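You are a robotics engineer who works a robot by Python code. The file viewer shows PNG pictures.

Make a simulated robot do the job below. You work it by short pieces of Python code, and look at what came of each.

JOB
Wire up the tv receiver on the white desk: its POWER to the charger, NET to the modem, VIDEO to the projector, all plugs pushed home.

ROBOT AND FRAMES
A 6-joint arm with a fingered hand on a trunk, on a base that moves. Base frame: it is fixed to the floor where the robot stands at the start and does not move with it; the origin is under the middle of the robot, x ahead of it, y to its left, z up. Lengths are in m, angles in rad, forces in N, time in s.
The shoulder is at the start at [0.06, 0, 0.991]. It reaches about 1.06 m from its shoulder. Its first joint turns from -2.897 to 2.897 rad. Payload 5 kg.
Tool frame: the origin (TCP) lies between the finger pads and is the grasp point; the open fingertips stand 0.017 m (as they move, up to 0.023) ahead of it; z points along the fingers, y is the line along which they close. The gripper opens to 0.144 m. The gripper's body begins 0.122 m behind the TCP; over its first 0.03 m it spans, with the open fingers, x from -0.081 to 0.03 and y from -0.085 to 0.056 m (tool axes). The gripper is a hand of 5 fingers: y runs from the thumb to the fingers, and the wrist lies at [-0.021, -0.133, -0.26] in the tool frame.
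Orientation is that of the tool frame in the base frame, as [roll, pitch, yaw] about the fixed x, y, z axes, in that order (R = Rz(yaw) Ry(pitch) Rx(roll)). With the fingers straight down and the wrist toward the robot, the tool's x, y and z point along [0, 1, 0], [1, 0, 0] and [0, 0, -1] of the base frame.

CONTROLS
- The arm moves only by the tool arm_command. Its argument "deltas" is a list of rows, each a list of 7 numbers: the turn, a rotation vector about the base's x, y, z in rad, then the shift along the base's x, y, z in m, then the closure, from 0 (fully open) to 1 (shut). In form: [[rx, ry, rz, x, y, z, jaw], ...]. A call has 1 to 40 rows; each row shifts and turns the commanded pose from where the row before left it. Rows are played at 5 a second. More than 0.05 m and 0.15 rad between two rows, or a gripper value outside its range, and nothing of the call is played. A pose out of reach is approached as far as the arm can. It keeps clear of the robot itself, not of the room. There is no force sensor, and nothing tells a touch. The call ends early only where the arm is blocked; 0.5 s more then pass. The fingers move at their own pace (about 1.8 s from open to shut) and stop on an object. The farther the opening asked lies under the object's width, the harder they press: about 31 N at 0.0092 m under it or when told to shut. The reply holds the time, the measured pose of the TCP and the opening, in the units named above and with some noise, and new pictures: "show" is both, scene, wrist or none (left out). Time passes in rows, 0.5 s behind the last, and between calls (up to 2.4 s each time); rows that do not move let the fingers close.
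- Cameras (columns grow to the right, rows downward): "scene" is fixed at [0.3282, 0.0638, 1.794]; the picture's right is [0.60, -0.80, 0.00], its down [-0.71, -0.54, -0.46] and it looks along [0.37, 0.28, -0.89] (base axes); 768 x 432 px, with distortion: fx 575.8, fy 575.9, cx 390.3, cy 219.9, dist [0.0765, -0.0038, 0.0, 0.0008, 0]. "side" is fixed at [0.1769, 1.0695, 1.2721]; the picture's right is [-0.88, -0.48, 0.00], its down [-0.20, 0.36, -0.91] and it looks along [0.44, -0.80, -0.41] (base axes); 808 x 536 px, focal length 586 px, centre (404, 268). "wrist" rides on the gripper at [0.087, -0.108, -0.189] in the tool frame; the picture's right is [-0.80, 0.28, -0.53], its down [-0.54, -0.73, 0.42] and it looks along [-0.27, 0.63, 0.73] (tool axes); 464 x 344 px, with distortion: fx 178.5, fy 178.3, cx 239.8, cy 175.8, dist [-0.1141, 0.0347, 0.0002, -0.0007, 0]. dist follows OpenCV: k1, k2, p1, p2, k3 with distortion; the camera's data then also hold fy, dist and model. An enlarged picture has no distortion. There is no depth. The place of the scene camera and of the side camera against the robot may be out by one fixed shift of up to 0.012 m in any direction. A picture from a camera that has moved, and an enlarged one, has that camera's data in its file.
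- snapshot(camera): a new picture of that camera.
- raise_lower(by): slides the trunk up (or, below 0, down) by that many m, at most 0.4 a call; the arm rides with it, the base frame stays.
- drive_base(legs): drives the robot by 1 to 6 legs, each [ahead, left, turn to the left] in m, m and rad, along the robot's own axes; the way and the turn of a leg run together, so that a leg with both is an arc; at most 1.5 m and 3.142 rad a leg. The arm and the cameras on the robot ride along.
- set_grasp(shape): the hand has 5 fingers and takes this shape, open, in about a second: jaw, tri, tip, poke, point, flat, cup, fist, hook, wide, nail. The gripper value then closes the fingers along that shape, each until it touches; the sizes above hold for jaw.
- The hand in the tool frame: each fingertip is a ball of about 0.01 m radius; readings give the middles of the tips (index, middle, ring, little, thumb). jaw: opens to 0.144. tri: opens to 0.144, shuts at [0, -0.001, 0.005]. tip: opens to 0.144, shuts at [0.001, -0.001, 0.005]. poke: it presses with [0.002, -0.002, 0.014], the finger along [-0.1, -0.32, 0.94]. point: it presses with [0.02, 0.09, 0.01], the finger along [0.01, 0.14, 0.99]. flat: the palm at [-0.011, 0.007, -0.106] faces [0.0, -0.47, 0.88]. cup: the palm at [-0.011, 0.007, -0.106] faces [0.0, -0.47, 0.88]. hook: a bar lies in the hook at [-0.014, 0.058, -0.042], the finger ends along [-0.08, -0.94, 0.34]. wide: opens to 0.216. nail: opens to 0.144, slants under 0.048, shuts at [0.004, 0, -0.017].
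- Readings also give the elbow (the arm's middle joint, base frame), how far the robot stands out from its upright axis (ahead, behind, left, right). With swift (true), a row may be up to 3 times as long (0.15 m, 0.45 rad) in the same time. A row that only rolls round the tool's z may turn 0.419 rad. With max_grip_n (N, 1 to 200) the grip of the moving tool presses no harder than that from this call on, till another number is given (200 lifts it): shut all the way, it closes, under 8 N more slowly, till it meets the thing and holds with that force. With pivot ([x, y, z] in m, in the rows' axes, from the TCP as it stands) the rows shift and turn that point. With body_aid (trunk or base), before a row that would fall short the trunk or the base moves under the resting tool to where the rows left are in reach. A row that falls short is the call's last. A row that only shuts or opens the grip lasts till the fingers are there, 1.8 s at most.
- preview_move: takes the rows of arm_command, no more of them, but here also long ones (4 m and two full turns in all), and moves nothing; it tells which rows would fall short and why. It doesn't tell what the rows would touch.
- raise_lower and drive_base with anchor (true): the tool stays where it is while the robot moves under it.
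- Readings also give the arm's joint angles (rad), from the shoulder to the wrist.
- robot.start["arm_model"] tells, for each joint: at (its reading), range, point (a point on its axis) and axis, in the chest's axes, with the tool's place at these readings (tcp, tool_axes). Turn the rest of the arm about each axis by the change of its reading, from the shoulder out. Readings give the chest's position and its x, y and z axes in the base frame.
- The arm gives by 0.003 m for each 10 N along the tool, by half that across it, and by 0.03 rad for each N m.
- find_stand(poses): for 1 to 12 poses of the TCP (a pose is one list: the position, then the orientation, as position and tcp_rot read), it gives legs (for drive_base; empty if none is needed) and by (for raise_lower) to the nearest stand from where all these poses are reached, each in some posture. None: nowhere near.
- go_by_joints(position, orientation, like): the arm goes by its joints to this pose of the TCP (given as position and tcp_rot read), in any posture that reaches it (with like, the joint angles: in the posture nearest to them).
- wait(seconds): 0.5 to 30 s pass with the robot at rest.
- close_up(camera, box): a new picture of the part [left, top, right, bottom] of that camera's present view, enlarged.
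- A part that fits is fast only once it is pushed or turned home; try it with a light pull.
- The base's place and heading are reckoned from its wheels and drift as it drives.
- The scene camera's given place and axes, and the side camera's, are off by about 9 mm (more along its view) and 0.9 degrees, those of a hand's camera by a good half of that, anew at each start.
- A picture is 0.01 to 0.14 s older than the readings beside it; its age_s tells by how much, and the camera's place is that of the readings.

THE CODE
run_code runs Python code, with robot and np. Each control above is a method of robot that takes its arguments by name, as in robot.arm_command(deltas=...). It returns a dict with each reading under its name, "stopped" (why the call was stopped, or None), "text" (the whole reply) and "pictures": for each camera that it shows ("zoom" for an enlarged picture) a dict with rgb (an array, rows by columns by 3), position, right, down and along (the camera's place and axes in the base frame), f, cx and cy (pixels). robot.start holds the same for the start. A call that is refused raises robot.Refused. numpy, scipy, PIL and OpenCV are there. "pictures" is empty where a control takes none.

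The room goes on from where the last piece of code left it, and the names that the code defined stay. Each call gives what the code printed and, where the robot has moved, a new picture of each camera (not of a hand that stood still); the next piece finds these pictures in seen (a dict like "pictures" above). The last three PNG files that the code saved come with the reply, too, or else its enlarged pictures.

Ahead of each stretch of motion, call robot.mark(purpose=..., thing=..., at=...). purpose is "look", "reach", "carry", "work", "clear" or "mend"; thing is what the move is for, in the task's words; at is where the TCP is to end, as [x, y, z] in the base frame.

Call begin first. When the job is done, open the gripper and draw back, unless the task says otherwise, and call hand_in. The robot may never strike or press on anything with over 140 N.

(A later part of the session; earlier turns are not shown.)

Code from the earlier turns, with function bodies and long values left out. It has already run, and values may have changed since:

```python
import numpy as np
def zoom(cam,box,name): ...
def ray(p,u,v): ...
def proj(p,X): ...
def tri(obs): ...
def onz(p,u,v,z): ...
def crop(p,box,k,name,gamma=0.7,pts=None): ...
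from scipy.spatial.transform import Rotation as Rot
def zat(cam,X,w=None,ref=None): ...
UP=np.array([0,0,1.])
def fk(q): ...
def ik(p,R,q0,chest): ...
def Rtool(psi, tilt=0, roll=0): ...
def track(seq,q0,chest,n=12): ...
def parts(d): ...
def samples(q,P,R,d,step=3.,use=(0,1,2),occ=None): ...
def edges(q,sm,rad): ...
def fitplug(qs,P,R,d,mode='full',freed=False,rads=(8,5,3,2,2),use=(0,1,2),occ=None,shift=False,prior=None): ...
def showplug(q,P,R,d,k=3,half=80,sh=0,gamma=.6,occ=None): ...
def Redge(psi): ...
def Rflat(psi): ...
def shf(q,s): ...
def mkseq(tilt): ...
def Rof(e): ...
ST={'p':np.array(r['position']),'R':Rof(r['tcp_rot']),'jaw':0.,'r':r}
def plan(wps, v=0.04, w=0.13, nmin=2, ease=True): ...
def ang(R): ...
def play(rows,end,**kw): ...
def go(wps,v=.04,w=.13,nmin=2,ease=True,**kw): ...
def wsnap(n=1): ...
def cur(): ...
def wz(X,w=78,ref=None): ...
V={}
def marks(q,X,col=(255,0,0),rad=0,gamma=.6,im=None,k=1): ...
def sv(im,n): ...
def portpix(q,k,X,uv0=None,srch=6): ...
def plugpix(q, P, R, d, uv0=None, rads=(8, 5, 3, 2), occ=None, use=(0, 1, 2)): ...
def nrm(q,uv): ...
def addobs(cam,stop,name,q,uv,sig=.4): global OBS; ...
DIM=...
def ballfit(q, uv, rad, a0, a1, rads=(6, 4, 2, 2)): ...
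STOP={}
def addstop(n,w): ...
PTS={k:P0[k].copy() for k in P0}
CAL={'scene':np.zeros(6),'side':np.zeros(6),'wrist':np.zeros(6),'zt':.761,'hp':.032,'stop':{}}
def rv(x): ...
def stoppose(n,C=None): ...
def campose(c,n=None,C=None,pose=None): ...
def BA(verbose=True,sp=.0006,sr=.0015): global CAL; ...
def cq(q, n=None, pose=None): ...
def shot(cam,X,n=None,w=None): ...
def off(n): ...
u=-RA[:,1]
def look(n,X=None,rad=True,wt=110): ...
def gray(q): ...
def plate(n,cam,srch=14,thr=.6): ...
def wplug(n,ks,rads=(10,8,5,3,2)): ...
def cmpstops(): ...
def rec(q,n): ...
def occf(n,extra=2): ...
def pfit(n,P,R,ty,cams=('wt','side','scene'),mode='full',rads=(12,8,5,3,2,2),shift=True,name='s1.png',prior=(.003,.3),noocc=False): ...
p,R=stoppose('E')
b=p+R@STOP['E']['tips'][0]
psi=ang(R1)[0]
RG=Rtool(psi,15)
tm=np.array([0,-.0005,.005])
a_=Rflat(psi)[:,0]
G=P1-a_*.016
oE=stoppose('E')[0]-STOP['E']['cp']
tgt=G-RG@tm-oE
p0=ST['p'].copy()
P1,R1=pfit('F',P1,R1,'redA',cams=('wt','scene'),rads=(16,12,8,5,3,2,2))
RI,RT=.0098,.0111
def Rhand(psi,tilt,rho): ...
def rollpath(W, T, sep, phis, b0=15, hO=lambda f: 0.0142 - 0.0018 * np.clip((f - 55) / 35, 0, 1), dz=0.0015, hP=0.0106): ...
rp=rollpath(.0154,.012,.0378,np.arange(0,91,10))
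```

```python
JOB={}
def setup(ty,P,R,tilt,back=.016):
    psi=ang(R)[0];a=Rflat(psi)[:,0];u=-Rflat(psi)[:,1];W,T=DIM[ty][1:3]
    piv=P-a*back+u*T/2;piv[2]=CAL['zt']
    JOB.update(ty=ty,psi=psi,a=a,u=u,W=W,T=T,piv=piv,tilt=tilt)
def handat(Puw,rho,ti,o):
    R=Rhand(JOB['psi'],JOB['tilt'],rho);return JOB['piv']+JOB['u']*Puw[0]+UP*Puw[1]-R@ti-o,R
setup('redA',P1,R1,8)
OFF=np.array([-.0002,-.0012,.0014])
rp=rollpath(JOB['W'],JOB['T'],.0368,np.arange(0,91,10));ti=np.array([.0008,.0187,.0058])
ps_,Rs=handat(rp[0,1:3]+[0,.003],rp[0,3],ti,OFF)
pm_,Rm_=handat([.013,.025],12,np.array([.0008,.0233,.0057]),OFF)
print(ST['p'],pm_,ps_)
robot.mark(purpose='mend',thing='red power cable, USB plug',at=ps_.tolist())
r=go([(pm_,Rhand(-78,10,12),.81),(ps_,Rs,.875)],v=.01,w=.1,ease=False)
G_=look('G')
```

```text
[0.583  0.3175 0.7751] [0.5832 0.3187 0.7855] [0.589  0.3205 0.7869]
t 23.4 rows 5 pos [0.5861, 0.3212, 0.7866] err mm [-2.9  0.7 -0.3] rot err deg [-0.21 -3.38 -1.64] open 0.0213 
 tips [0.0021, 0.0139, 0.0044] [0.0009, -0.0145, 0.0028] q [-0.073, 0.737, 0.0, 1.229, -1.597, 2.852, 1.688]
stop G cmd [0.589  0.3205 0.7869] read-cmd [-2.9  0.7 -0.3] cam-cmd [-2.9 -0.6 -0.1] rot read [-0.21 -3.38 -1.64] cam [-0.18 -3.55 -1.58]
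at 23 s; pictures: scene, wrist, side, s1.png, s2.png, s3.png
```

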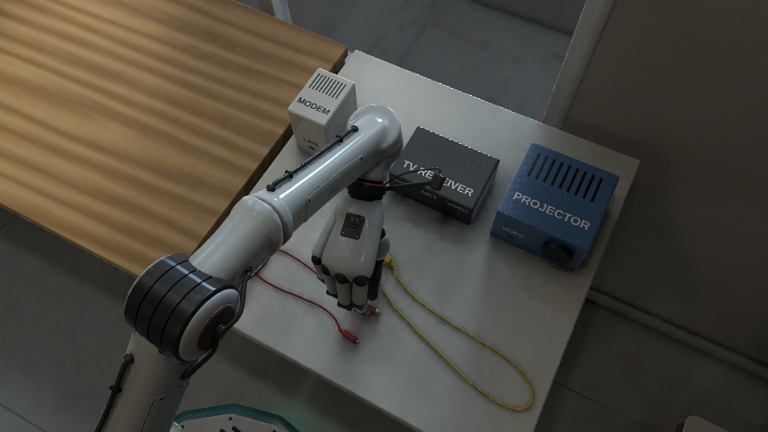

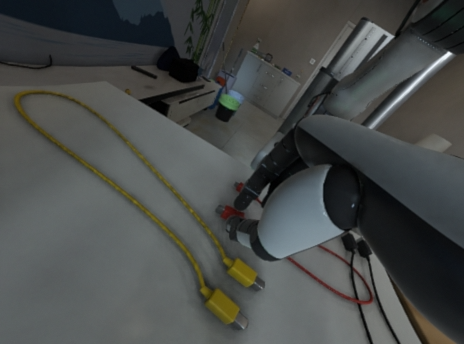

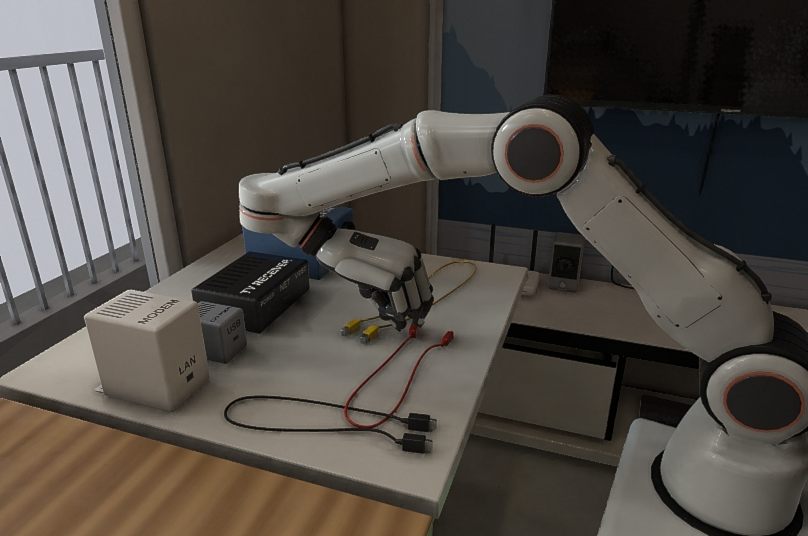

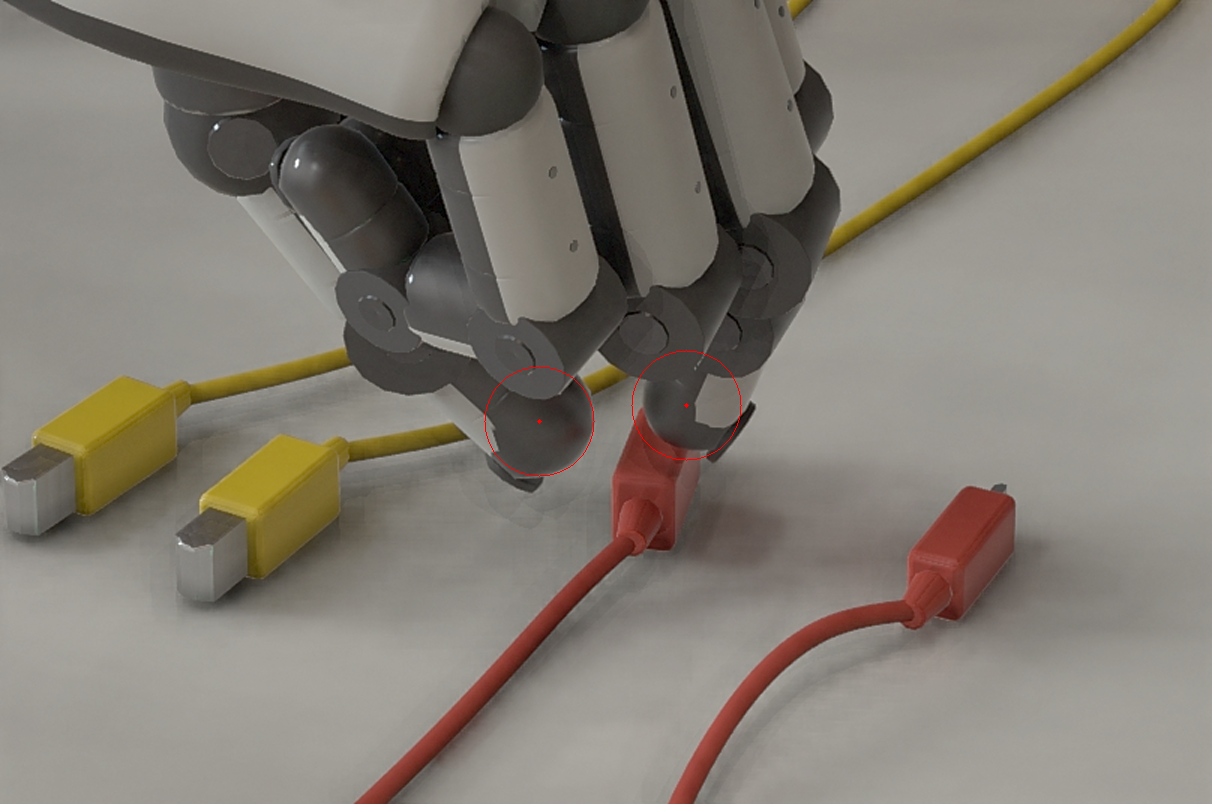

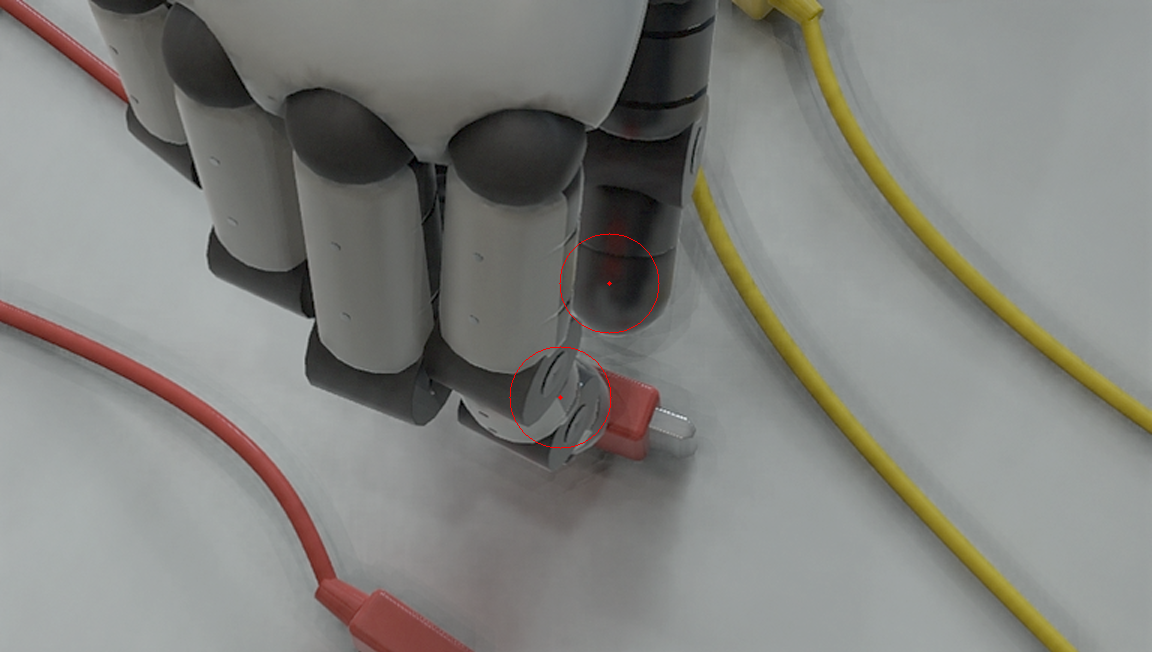

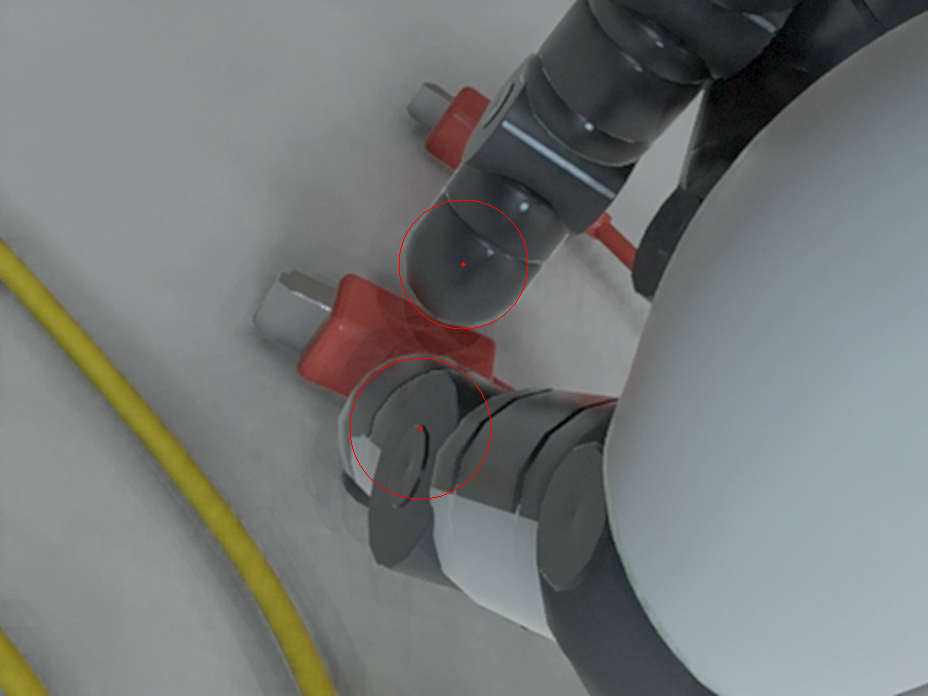

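```python
print(ST['r']['text'])
r=robot.wait(seconds=.5);print(r['text'])
print(robot.preview_move(deltas=[[0,0,0,0,0,0,.875]])['text'])
```

```text
clock: 23.4
position: [0.5861, 0.3212, 0.7866]
tcp_rot: [2.862, -0.154, -1.268]
opening: 0.0213
shape: tip
fingertips: [[0.0021, 0.0139, 0.0044], [-0.0117, -0.0053, -0.0676], [-0.0348, -0.0107, -0.0807], [-0.0524, -0.0118, -0.0887], [0.0009, -0.0145, 0.0028]]
joint angles: [-0.073, 0.737, 0.0, 1.229, -1.597, 2.852, 1.688]
elbow: [0.365, 0.3996, 1.1171]
out of reach, approached as far as the arm can: row 5 (row 5: joint 5 at its end (1 is at the shoulder); short by 0.004 m and 0.07 rad)
joints allow a turn about the tool's z of: [0.0, -4.887]
trunk travel left (down, up): [-0.29, 0.3]
robot x, y, heading: [0.0377, 0.384, 0.001]
stands out: [0.78, 0.319, 0.319, 0.319]
chest position: [0.042, 0.3813, 0.8802]
chest axes: [[1.0, 0.0025, -0.0015], [-0.0025, 1.0, -0.0005], [0.0015, 0.0005, 1.0]]
clock: 23.9
position: [0.586, 0.3213, 0.7866]
tcp_rot: [2.862, -0.154, -1.27]
opening: 0.0147
shape: tip
fingertips: [[0.0007, 0.0186, 0.0058], [-0.0114, -0.0048, -0.0665], [-0.0351, -0.0108, -0.0791], [-0.0505, -0.012, -0.0883], [-0.0003, -0.02, 0.0035]]
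joint angles: [-0.073, 0.737, 0.0, 1.229, -1.597, 2.85, 1.689]
elbow: [0.365, 0.3996, 1.1171]
trunk travel left (down, up): [-0.29, 0.3]
robot x, y, heading: [0.0377, 0.384, 0.001]
stands out: [0.78, 0.319, 0.319, 0.319]
chest position: [0.042, 0.3813, 0.8803]
chest axes: [[1.0, 0.0025, -0.0014], [-0.0025, 1.0, -0.0005], [0.0014, 0.0005, 1.0]]
every row is in reach
fingertips at the last pose, as now bent (base frame): [[0.567, 0.313, 0.786], [0.601, 0.347, 0.847], [0.602, 0.373, 0.853], [0.601, 0.39, 0.859], [0.603, 0.324, 0.777]]
at 24 s; pictures: scene, wrist, side
```

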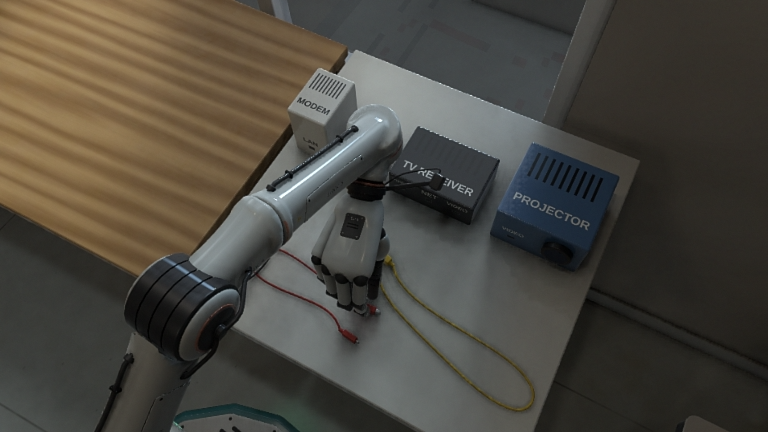

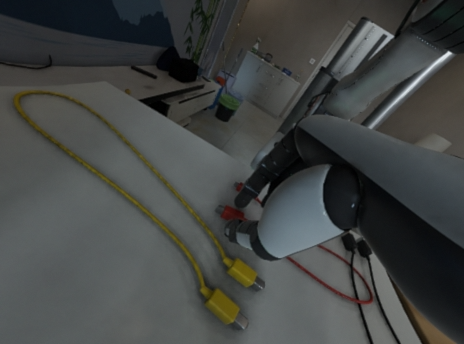

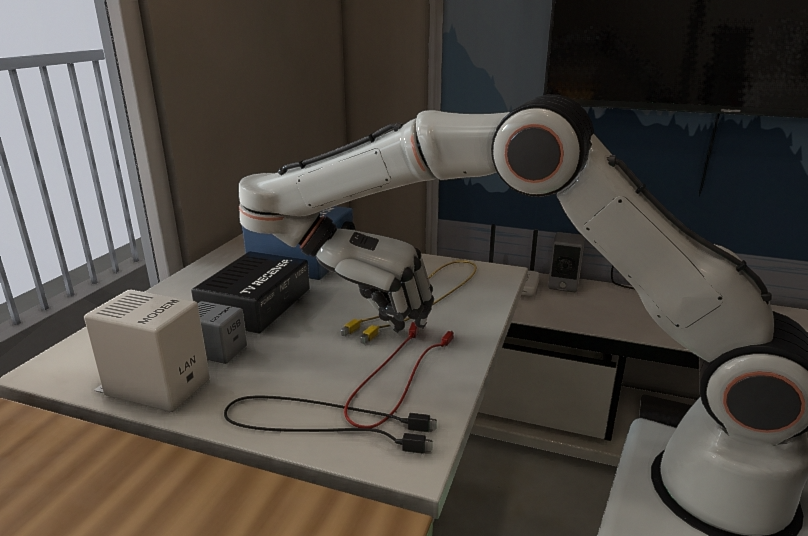

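```python
ST['r']=r;Rm=Rof(r['tcp_rot']);ST['R']=rv(np.radians([.15,-.1,.05]))@Rm;ST['p']=np.array(r['position'])-[0,.0004,.0005]
del STOP['G']
G_=look('G2');plate('G2','scene');plate('G2','side')
_=wplug('G2',['yelFar','yelNear'])
BA(False,sp=.0007,sr=.001);print(CAL['zt'],stoppose('G2')[0]-STOP['G2']['cp'],CAL['stop']['G2'])
P1,R1=pfit('G2',P1,R1,'redA',rads=(6,5,3,2,2),name='s2.png')
setup('redA',P1,R1,8.5)
def rel(n):
    p,R=stoppose(n);t=STOP[n]['tips']
    for nm,i in (('index',0),('thumb',4)):
        b=p+R@t[i]-JOB['piv'];print(nm,'u %.1f w %.1f along %.1f'%(b@JOB['u']*1e3,b[2]*1e3,b@JOB['a']*1e3))
rel('G2');print(ang(ST['R']))
```

```text
stop G2 cmd [0.586  0.3209 0.7861] read-cmd [0.  0.4 0.5] cam-cmd [-0.  -1.   0.7] rot read [-0.15  0.1  -0.05] cam [-0.17 -0.1   0.07]
plate G2 scene [4.27 2.5 ] 0.9
plate G2 side [ 3.59 -2.26] 0.75
yelFar [5.1 8. ] 0.24
yelNear [ 3.1 11.3] 0.77
0.7610753461199885 [-0.0004 -0.0024  0.0011] [-0.0004 -0.0013  0.0004 -0.0003  0.0014 -0.0002]
front [0.5834 0.2994 0.7692] yaw/pitch/roll [-73.13   0.51  89.48] mid height 0.008 e 0.15 shifts [[0.0, 0.0], [-0.5, 0.8], [0.2, 0.0]]
index u 5.9 w 25.7 along -0.7
thumb u -31.9 w 17.3 along -0.7
[-72.74   8.71  15.69]
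at 24 s; pictures: s1.png, s3.png, s2.png
```

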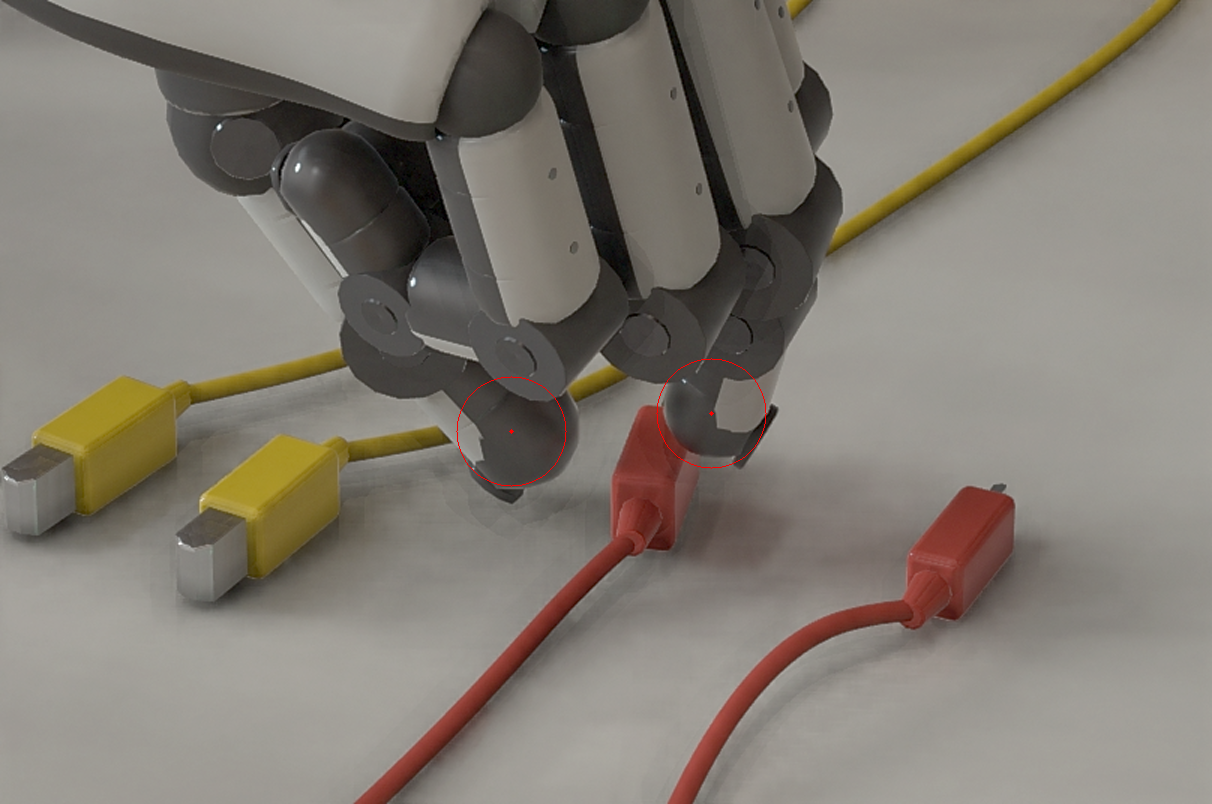

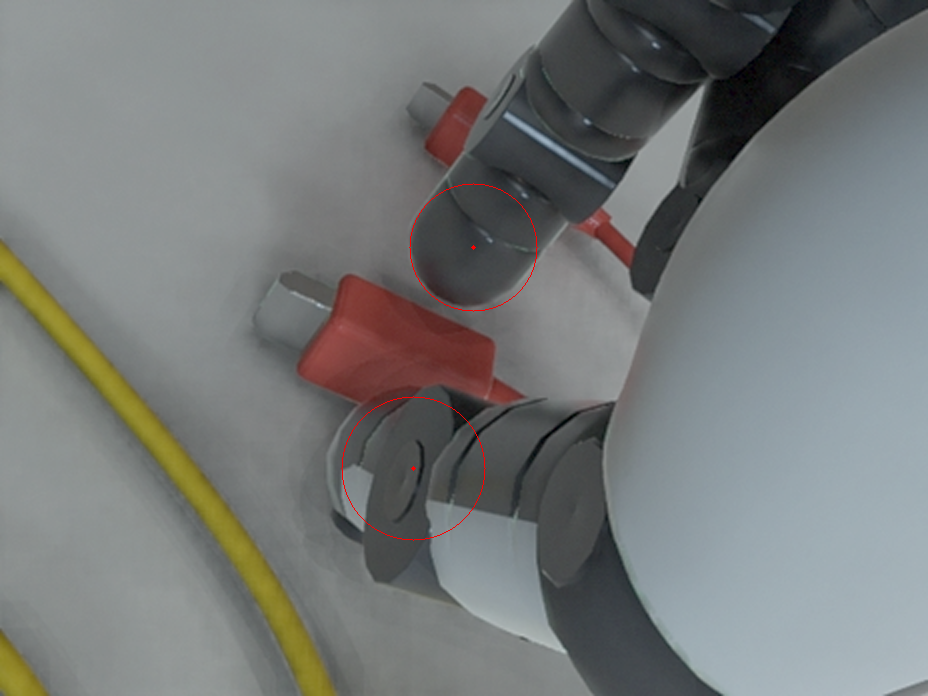

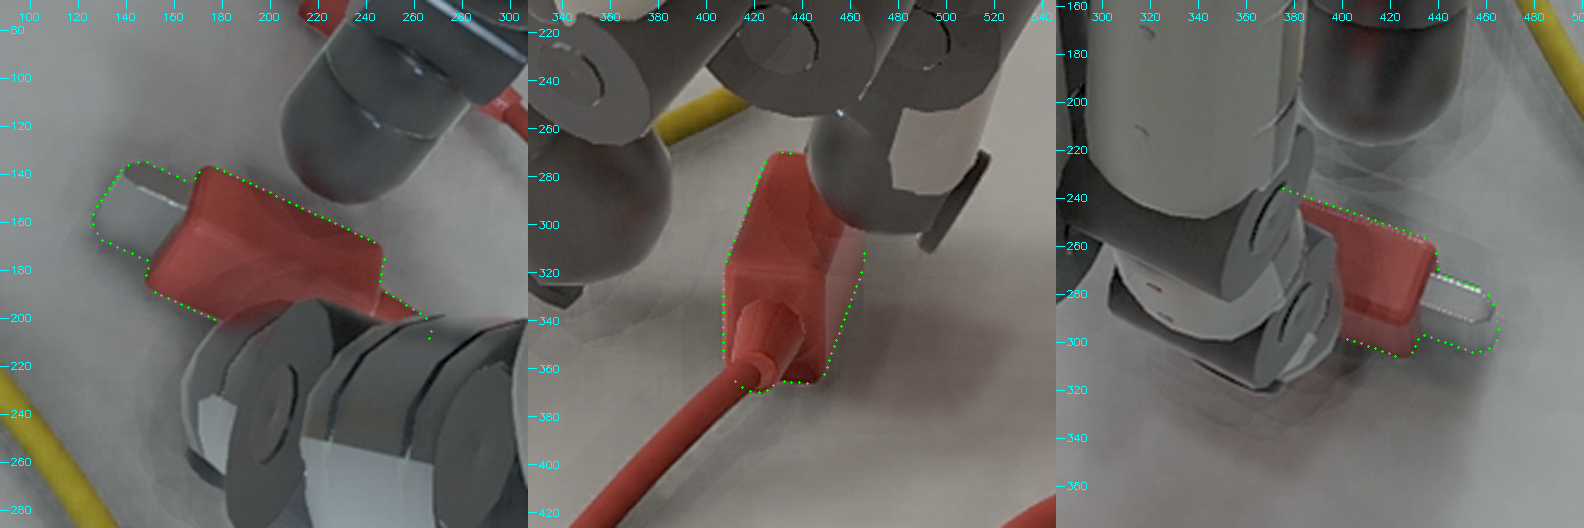

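```python
RI,RT=.0091,.0108
def rollpath(W,T,sep,phis,b0=15,rhomax=20,pre=.0013,dz=.002,hO=lambda f:.0140-.0018*np.clip((f-55)/35,0,1)):
    out=[];rho0=None
    for f in phis:
        fr=np.radians(f);rho=15.
        for it in range(30):
            be=np.radians(b0+((rho0-rho) if rho0 is not None else 0));d=min(max(0,RI*(fr-be)),T);n=max(fr,be)
            c=np.array([W*np.sin(fr)-d*np.cos(fr),W*np.cos(fr)+d*np.sin(fr)]);P=c+RI*np.array([np.sin(n),np.cos(n)])
            g=min(np.arctan2(c[0],c[1]),np.radians(20));P=P-pre*np.array([np.sin(g),np.cos(g)])
            rho=min(rhomax,np.degrees(np.arcsin((P[1]-hO(f))/sep)+dz/sep));ln=np.radians(rho)-dz/sep
        if rho0 is None:rho0=rho
        O=P-sep*np.array([np.cos(ln),np.sin(ln)]);lo=np.array([O[0]*np.cos(fr)-O[1]*np.sin(fr),O[0]*np.sin(fr)+O[1]*np.cos(fr)])
        gap=np.linalg.norm(lo-np.clip(lo,[-T,0],[0,W]))-RT
        out.append([f,*P,rho,*O,gap,d])
    return np.array(out)
ti=STOP['G2']['tips'][0];oG=stoppose('G2')[0]-STOP['G2']['cp']
rp=rollpath(JOB['W'],JOB['T'],.0386,np.arange(0,91,10),rhomax=15);print((rp*[1,1e3,1e3,1,1e3,1e3,1e3,1e3]).round(1))
def wrows(wps):
    rows=[];pp=ST['p'];RR=ST['R'];j=ST['jaw']
    for p,R,jj in wps:
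        R=RR if R is None else R;j=j if jj is None else jj;p=pp if p is None else p
        rows.append([*Rot.from_matrix(R@RR.T).as_rotvec(),*(p-pp),j]);pp=np.array(p);RR=R
    return np.array(rows),(pp,RR,j)
wps=[(*handat(rp[0,1:3]+[0,.0032],rp[0,3],ti,oG),None),(*handat(rp[0,1:3]+[0,.001],rp[0,3],ti,oG),None)]+[(*handat(x[1:3],x[3],ti,oG),None) for x in rp[:6]]
rows,end=wrows(wps);print(robot.preview_move(deltas=rows.tolist())['text'])
robot.mark(purpose='work',thing='red power cable, USB plug (roll it flat into the pinch)',at=end[0].tolist())
r=play(rows,end)
H_=look('H')
```

```text
[[  0.    2.4  22.8  15.  -35.4  14.7  12.7   0. ]
 [ 10.    4.8  22.6  15.  -33.   14.5  12.2   0. ]
 [ 20.    7.2  21.9  14.9 -30.5  14.   10.7   0.8]
 [ 30.    9.9  21.   13.4 -28.1  14.    8.6   2.1]
 [ 40.   12.6  19.7  11.4 -25.5  14.    6.8   3.4]
 [ 50.   15.3  18.    8.9 -23.1  14.    5.4   4.6]
 [ 60.   17.8  16.    6.3 -20.7  13.7   4.3   5.8]
 [ 70.   20.1  13.6   3.6 -18.5  13.2   3.7   6.9]
 [ 80.   22.2  10.9   0.2 -16.4  12.7   3.5   8. ]
 [ 90.   24.    7.7  -3.7 -14.4  12.2   3.6   8.9]]
every row is in reach
fingertips at the last pose, as now bent (base frame): [[0.558, 0.309, 0.778], [0.584, 0.342, 0.844], [0.583, 0.367, 0.851], [0.581, 0.385, 0.857], [0.595, 0.322, 0.774]]
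t 26.0 rows 8 pos [0.5759, 0.3175, 0.7802] err mm [-0.9 -0.5 -0.5] rot err deg [-0.13  0.13 -0.01] open 0.0166 
 tips [-0.0006, 0.0207, 0.006] [-0.0003, -0.02, 0.0035] q [-0.066, 0.607, 0.0, 1.398, -1.23, 2.435, 2.039]
stop H cmd [0.5768 0.318  0.7807] read-cmd [-0.9 -0.5 -0.5] cam-cmd [-1.  -1.8  1.4] rot read [-0.13  0.13 -0.01] cam [-0.08  0.11  0.05]
at 26 s; pictures: scene, wrist, side, s1.png, s2.png, s3.png
```

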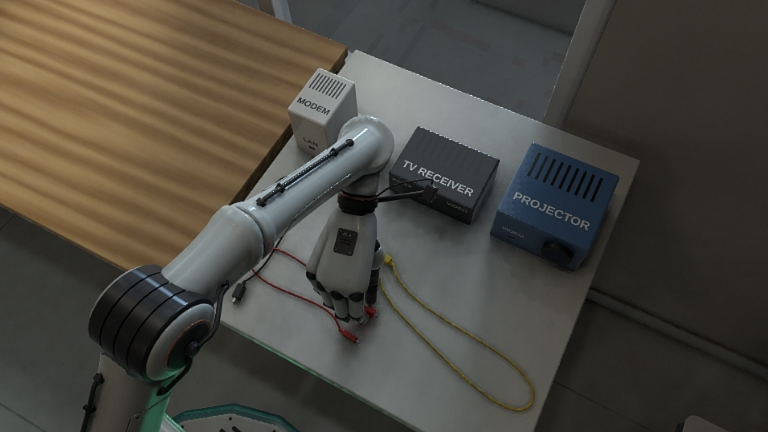

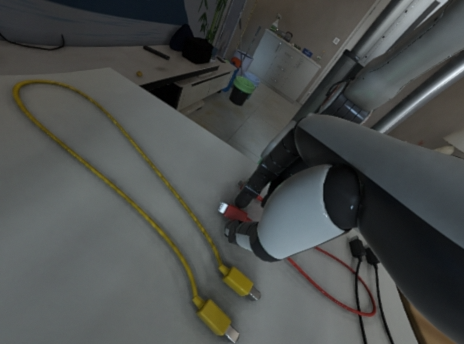

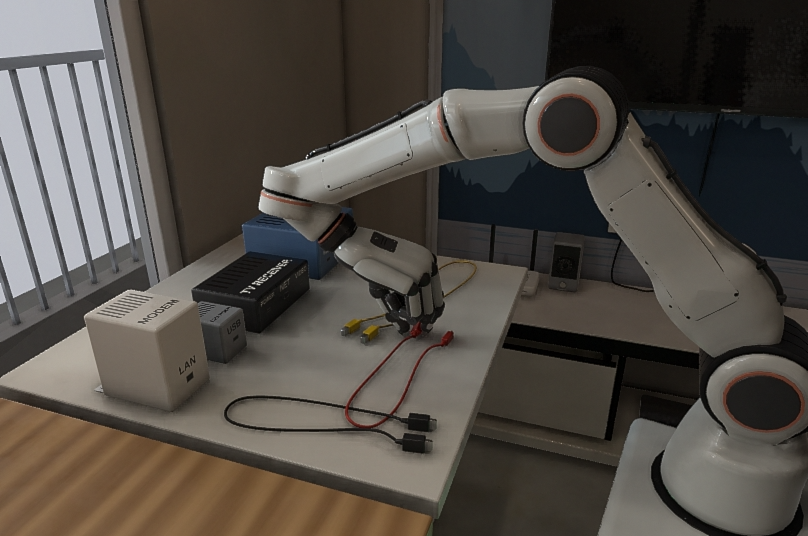

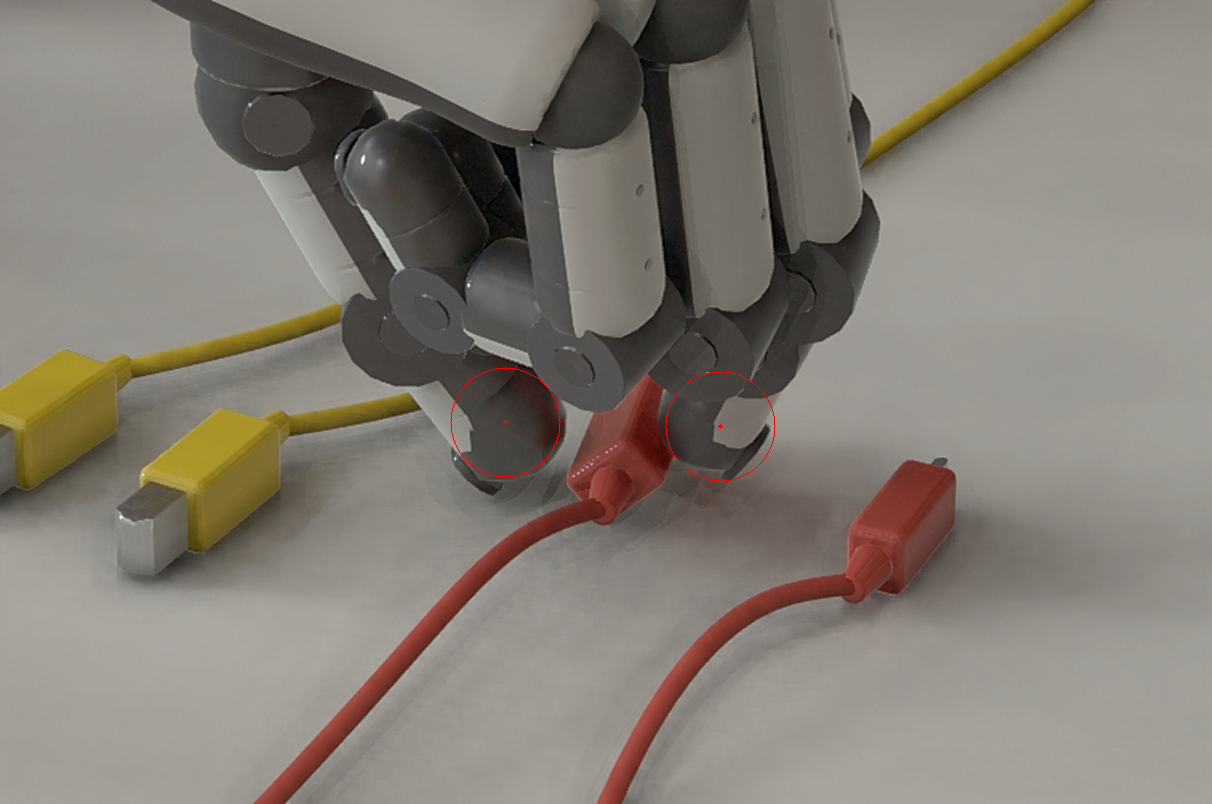

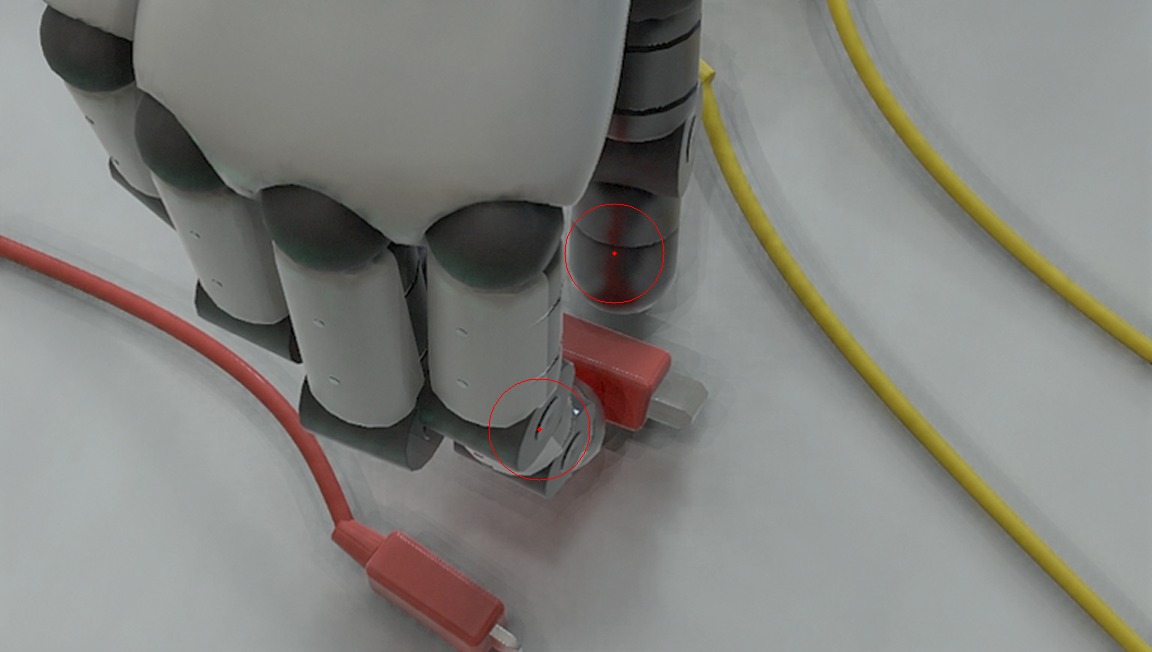

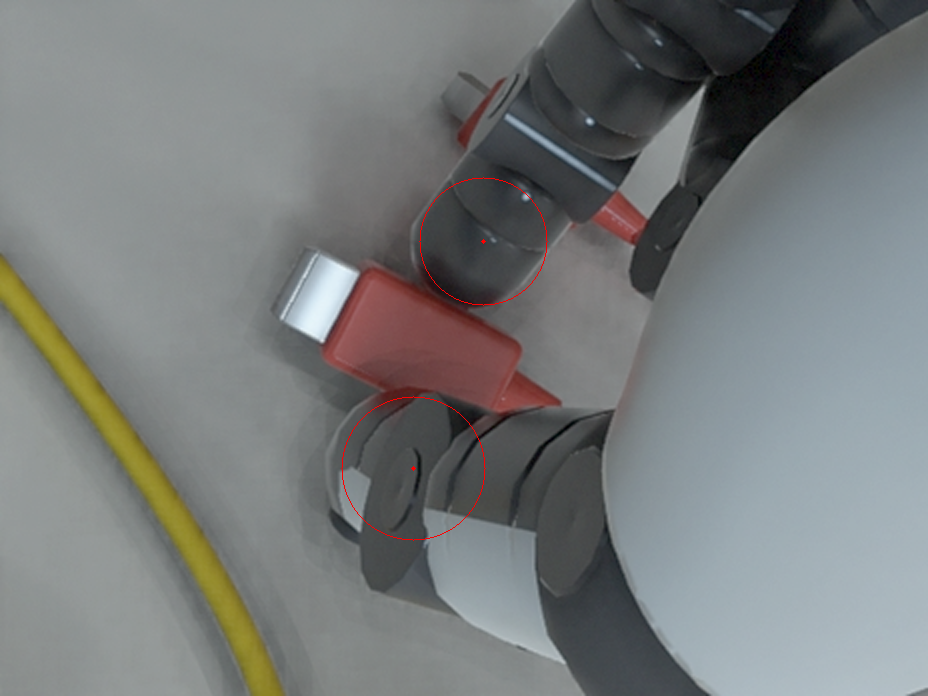

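```python
plate('H','scene');plate('H','side')
_=wplug('H',['yelFar','yelNear'])
BA(False,sp=.0007,sr=.001);print(CAL['zt'],stoppose('H')[0]-STOP['H']['cp'],CAL['stop']['H'])
STOP['H']['tips'][0]=STOP['G2']['tips'][0]
def rolled(f,back=.016):
    fr=np.radians(f);u,a=JOB['u'],JOB['a'];wv=u*np.sin(fr)+UP*np.cos(fr);tv=-u*np.cos(fr)+UP*np.sin(fr)
    return JOB['piv']+wv*JOB['W']/2+tv*JOB['T']/2+a*back,np.stack([a,-wv,np.cross(a,-wv)],1)
P2,R2=pfit('H',*rolled(50),'redA',rads=(10,8,5,3,2,2),name='s2.png')
rel('H');c=P2-R2[:,0]*.016-JOB['piv'];print('centre',c@JOB['u'],c[2],'expected',(rolled(50)[0]-JOB['piv'])@JOB['u'])
p,R=stoppose('H');print('tips in plug frame',[R2.T@(p+R@STOP['H']['tips'][i]-P2) for i in (0,4)])
```

```text
plate H scene [4.22 2.66] 0.93
plate H side [ 2.59 -0.13] 0.75
yelFar [5.8 3.7] 0.21
yelNear [4.1 6.8] 1.0
0.7610637314646125 [-0.0011 -0.0029  0.0012] [-0.     -0.0011 -0.0002  0.0001  0.0003  0.    ]
front [0.5771 0.2986 0.7707] yaw/pitch/roll [-74.4   -0.04 -42.89] mid height 0.0097 e 0.23 shifts [[0.0, 0.0], [0.4, -2.9], [5.8, 1.8]]
index u 16.1 w 18.1 along 0.3
thumb u -22.4 w 14.1 along -1.1
centre -5.4847606305643006e-05 0.009677456057513467 expected 0.0020213556634260696
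tips in plug frame [array([-0.0143, -0.0175, -0.0048]), array([-0.0165,  0.0133,  0.0184])]
at 26 s; pictures: s2.png
```

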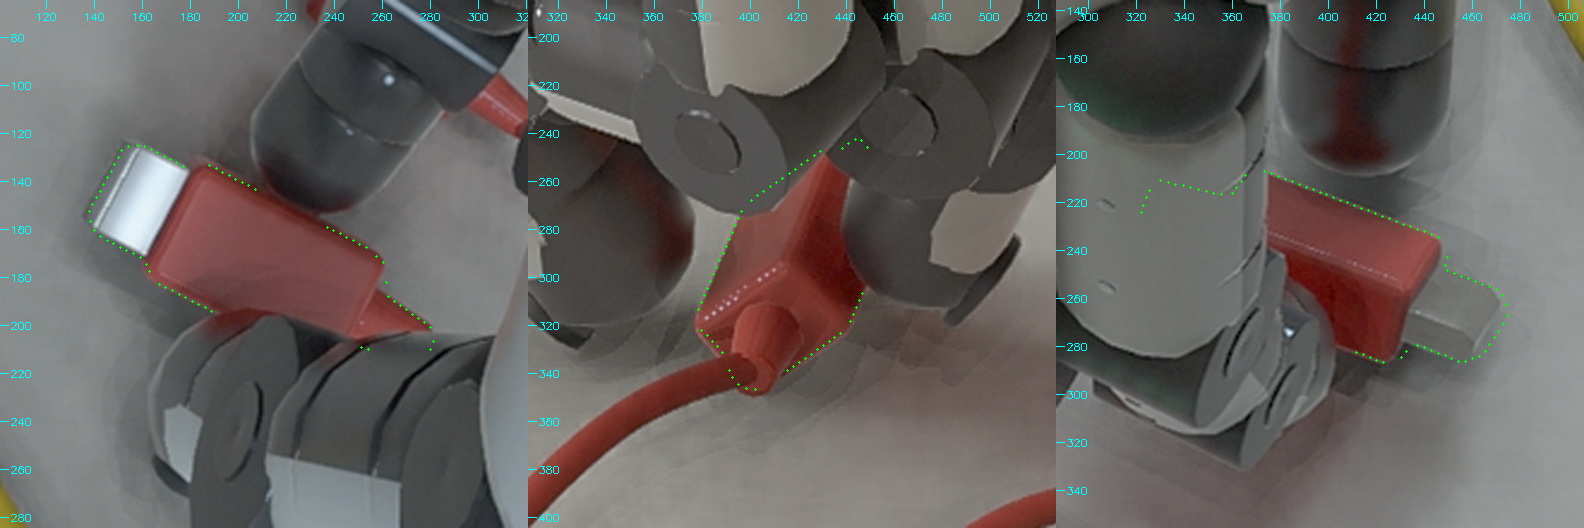

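```python
oH=stoppose('H')[0]-STOP['H']['cp'];b0=np.array([.0161,.0181])
wps=[(*handat(b0+d,rho,ti,oH),j) for d,rho,j in (([.0012,-.0016],7,None),([.0025,-.0034],5,None),([.0038,-.005],3,1.),([.005,-.0064],1,1.),([.006,-.0074],0,1.))]
rows,end=wrows(wps);print(end[0])
robot.mark(purpose='work',thing='red power cable, USB plug (roll it flat into the pinch)',at=end[0].tolist())
r=play(rows,end,max_grip_n=4)
I_=look('I')
```

```text
[0.5703 0.3164 0.7763]
t 27.9 rows 5 pos [0.5701, 0.3164, 0.7767] err mm [-0.2  0.   0.4] rot err deg [ 0.12  0.07 -0.1 ] open 0.0124 
 tips [0.0022, 0.0138, 0.0053] [-0.0003, -0.016, 0.0035] q [-0.049, 0.468, 0.0, 1.564, -0.998, 2.128, 2.26]
stop I cmd [0.5703 0.3164 0.7763] read-cmd [-0.2  0.   0.4] cam-cmd [-1.  -3.1  2.6] rot read [ 0.12  0.07 -0.1 ] cam [ 0.   -0.   -0.02]
at 28 s; pictures: scene, wrist, side, s1.png, s2.png, s3.png
```

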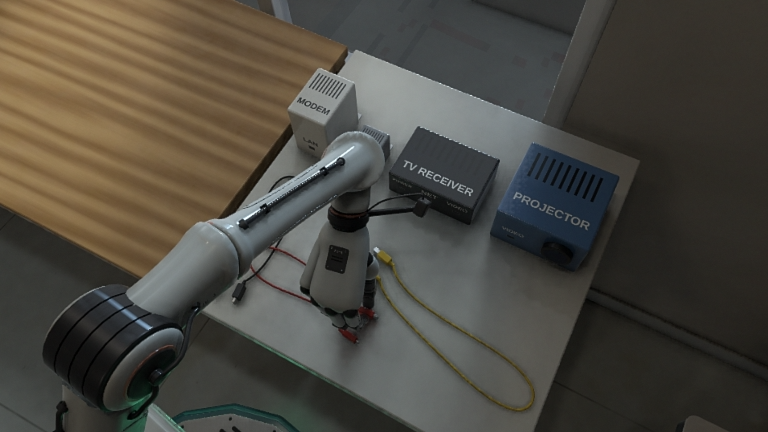

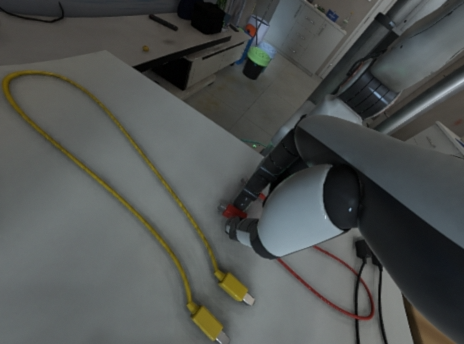

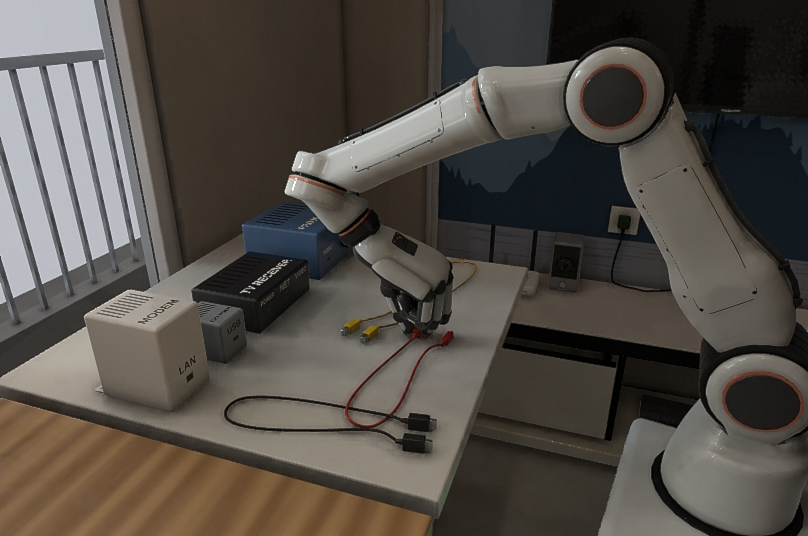

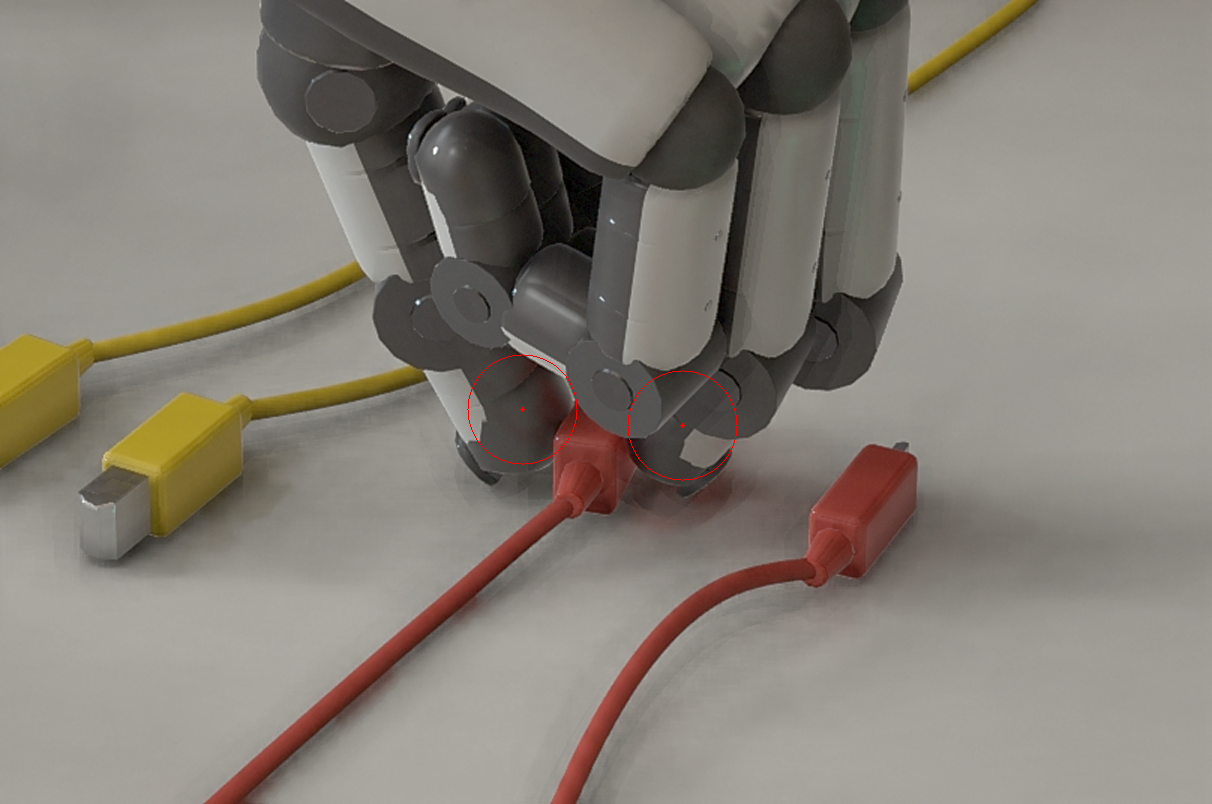

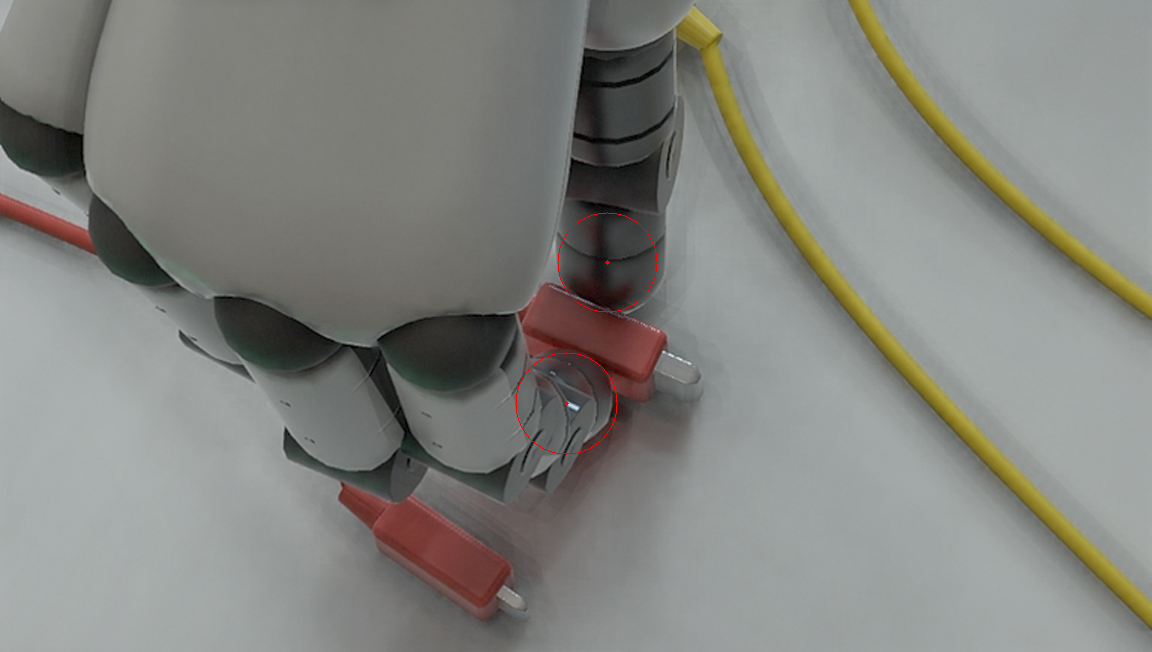

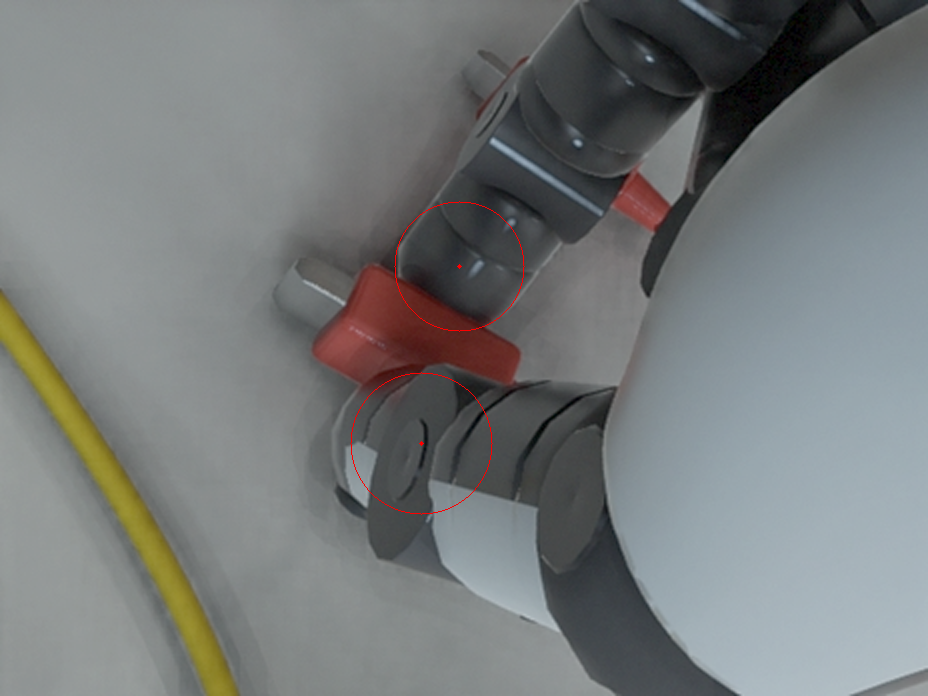

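```python
import time
plate('I','scene');plate('I','side')
_=wplug('I',['yelFar','yelNear'])
BA(False,sp=.0009,sr=.001);print(CAL['zt'],stoppose('I')[0]-STOP['I']['cp'],CAL['stop']['I']);cmpstops()
R3=Redge(-74);P3=JOB['piv']-JOB['u']*.0+JOB['a']*.016+UP*.0077
P3,R3=pfit('I',P3,R3,'redA',rads=(14,10,8,5,3,2,2),name='s1.png')
I_=V['I'];I_['wt2']=shot('wrist',stoppose('I')[0],'I',78)
sv(crop(I_['side'],[270,210,520,360],5,None,.5),'s2.png');sv(crop(I_['wt2'],[100,40,380,330],3.5,None,.5),'s3.png')
```

```text
plate I scene [-3.29 -0.37] 0.9
plate I side [-1.48  6.49] 0.72
yelFar [-2.1 -1.6] 0.25
yelNear [-1.5 -0.4] 1.01
0.761049370841589 [-0.0012 -0.0024  0.0015] [-0.0002  0.0008 -0.0011 -0.0008  0.0001 -0.0001]
A true-cmd [0.1 2.  0.3] true-read [-0.5  1.5  1.2] true-cam [-0.7  2.4 -1.2] rot-cmd [ 0.14  0.02 -0.02]
B true-cmd [ 0.7 -0.7  1.3] true-read [-0.3 -0.9  1.5] true-cam [-0.2 -0.  -0.2] rot-cmd [-0.17  0.05  0.06]
C true-cmd [-0.8 -0.7  1.3] true-read [-0.4 -1.3  0.6] true-cam [-0.   0.2  0.5] rot-cmd [-0.15  0.16 -0.09]
D true-cmd [ 0.4 -1.4  1.2] true-read [-0.5 -1.9  0.5] true-cam [ 0.8 -0.5  0.6] rot-cmd [-0.09  0.15 -0.02]
E true-cmd [-0.  -1.2  1.6] true-read [ 0.8 -1.8  0. ] true-cam [ 0.6 -0.3  0. ] rot-cmd [-0.18  0.24 -0.14]
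F true-cmd [-0.4 -1.1  3.3] true-read [-0.8 -1.6  1. ] true-cam [-0.1  0.5  0.7] rot-cmd [-0.29 -0.11 -0.12]
G2 true-cmd [-0.3 -2.4  1.3] true-read [-0.3 -2.8  0.8] true-cam [-0.3 -1.3  0.6] rot-cmd [-0.18 -0.02  0.06]
H true-cmd [-1.  -3.1  1.3] true-read [-0.1 -2.5  1.8] true-cam [ 0.  -1.2 -0.1] rot-cmd [-0.07  0.13  0.05]
I true-cmd [-1.2 -2.4  1.5] true-read [-1.  -2.4  1. ] true-cam [-0.2  0.8 -1.1] rot-cmd [-0.04  0.   -0.03]
front [0.5746 0.2969 0.7696] yaw/pitch/roll [-77.16  -0.2   89.6 ] mid height 0.0085 e 0.18 shifts [[0.0, 0.0], [-1.3, 3.5], [0.4, -0.2]]
at 28 s; pictures: s1.png, s2.png, s3.png
```

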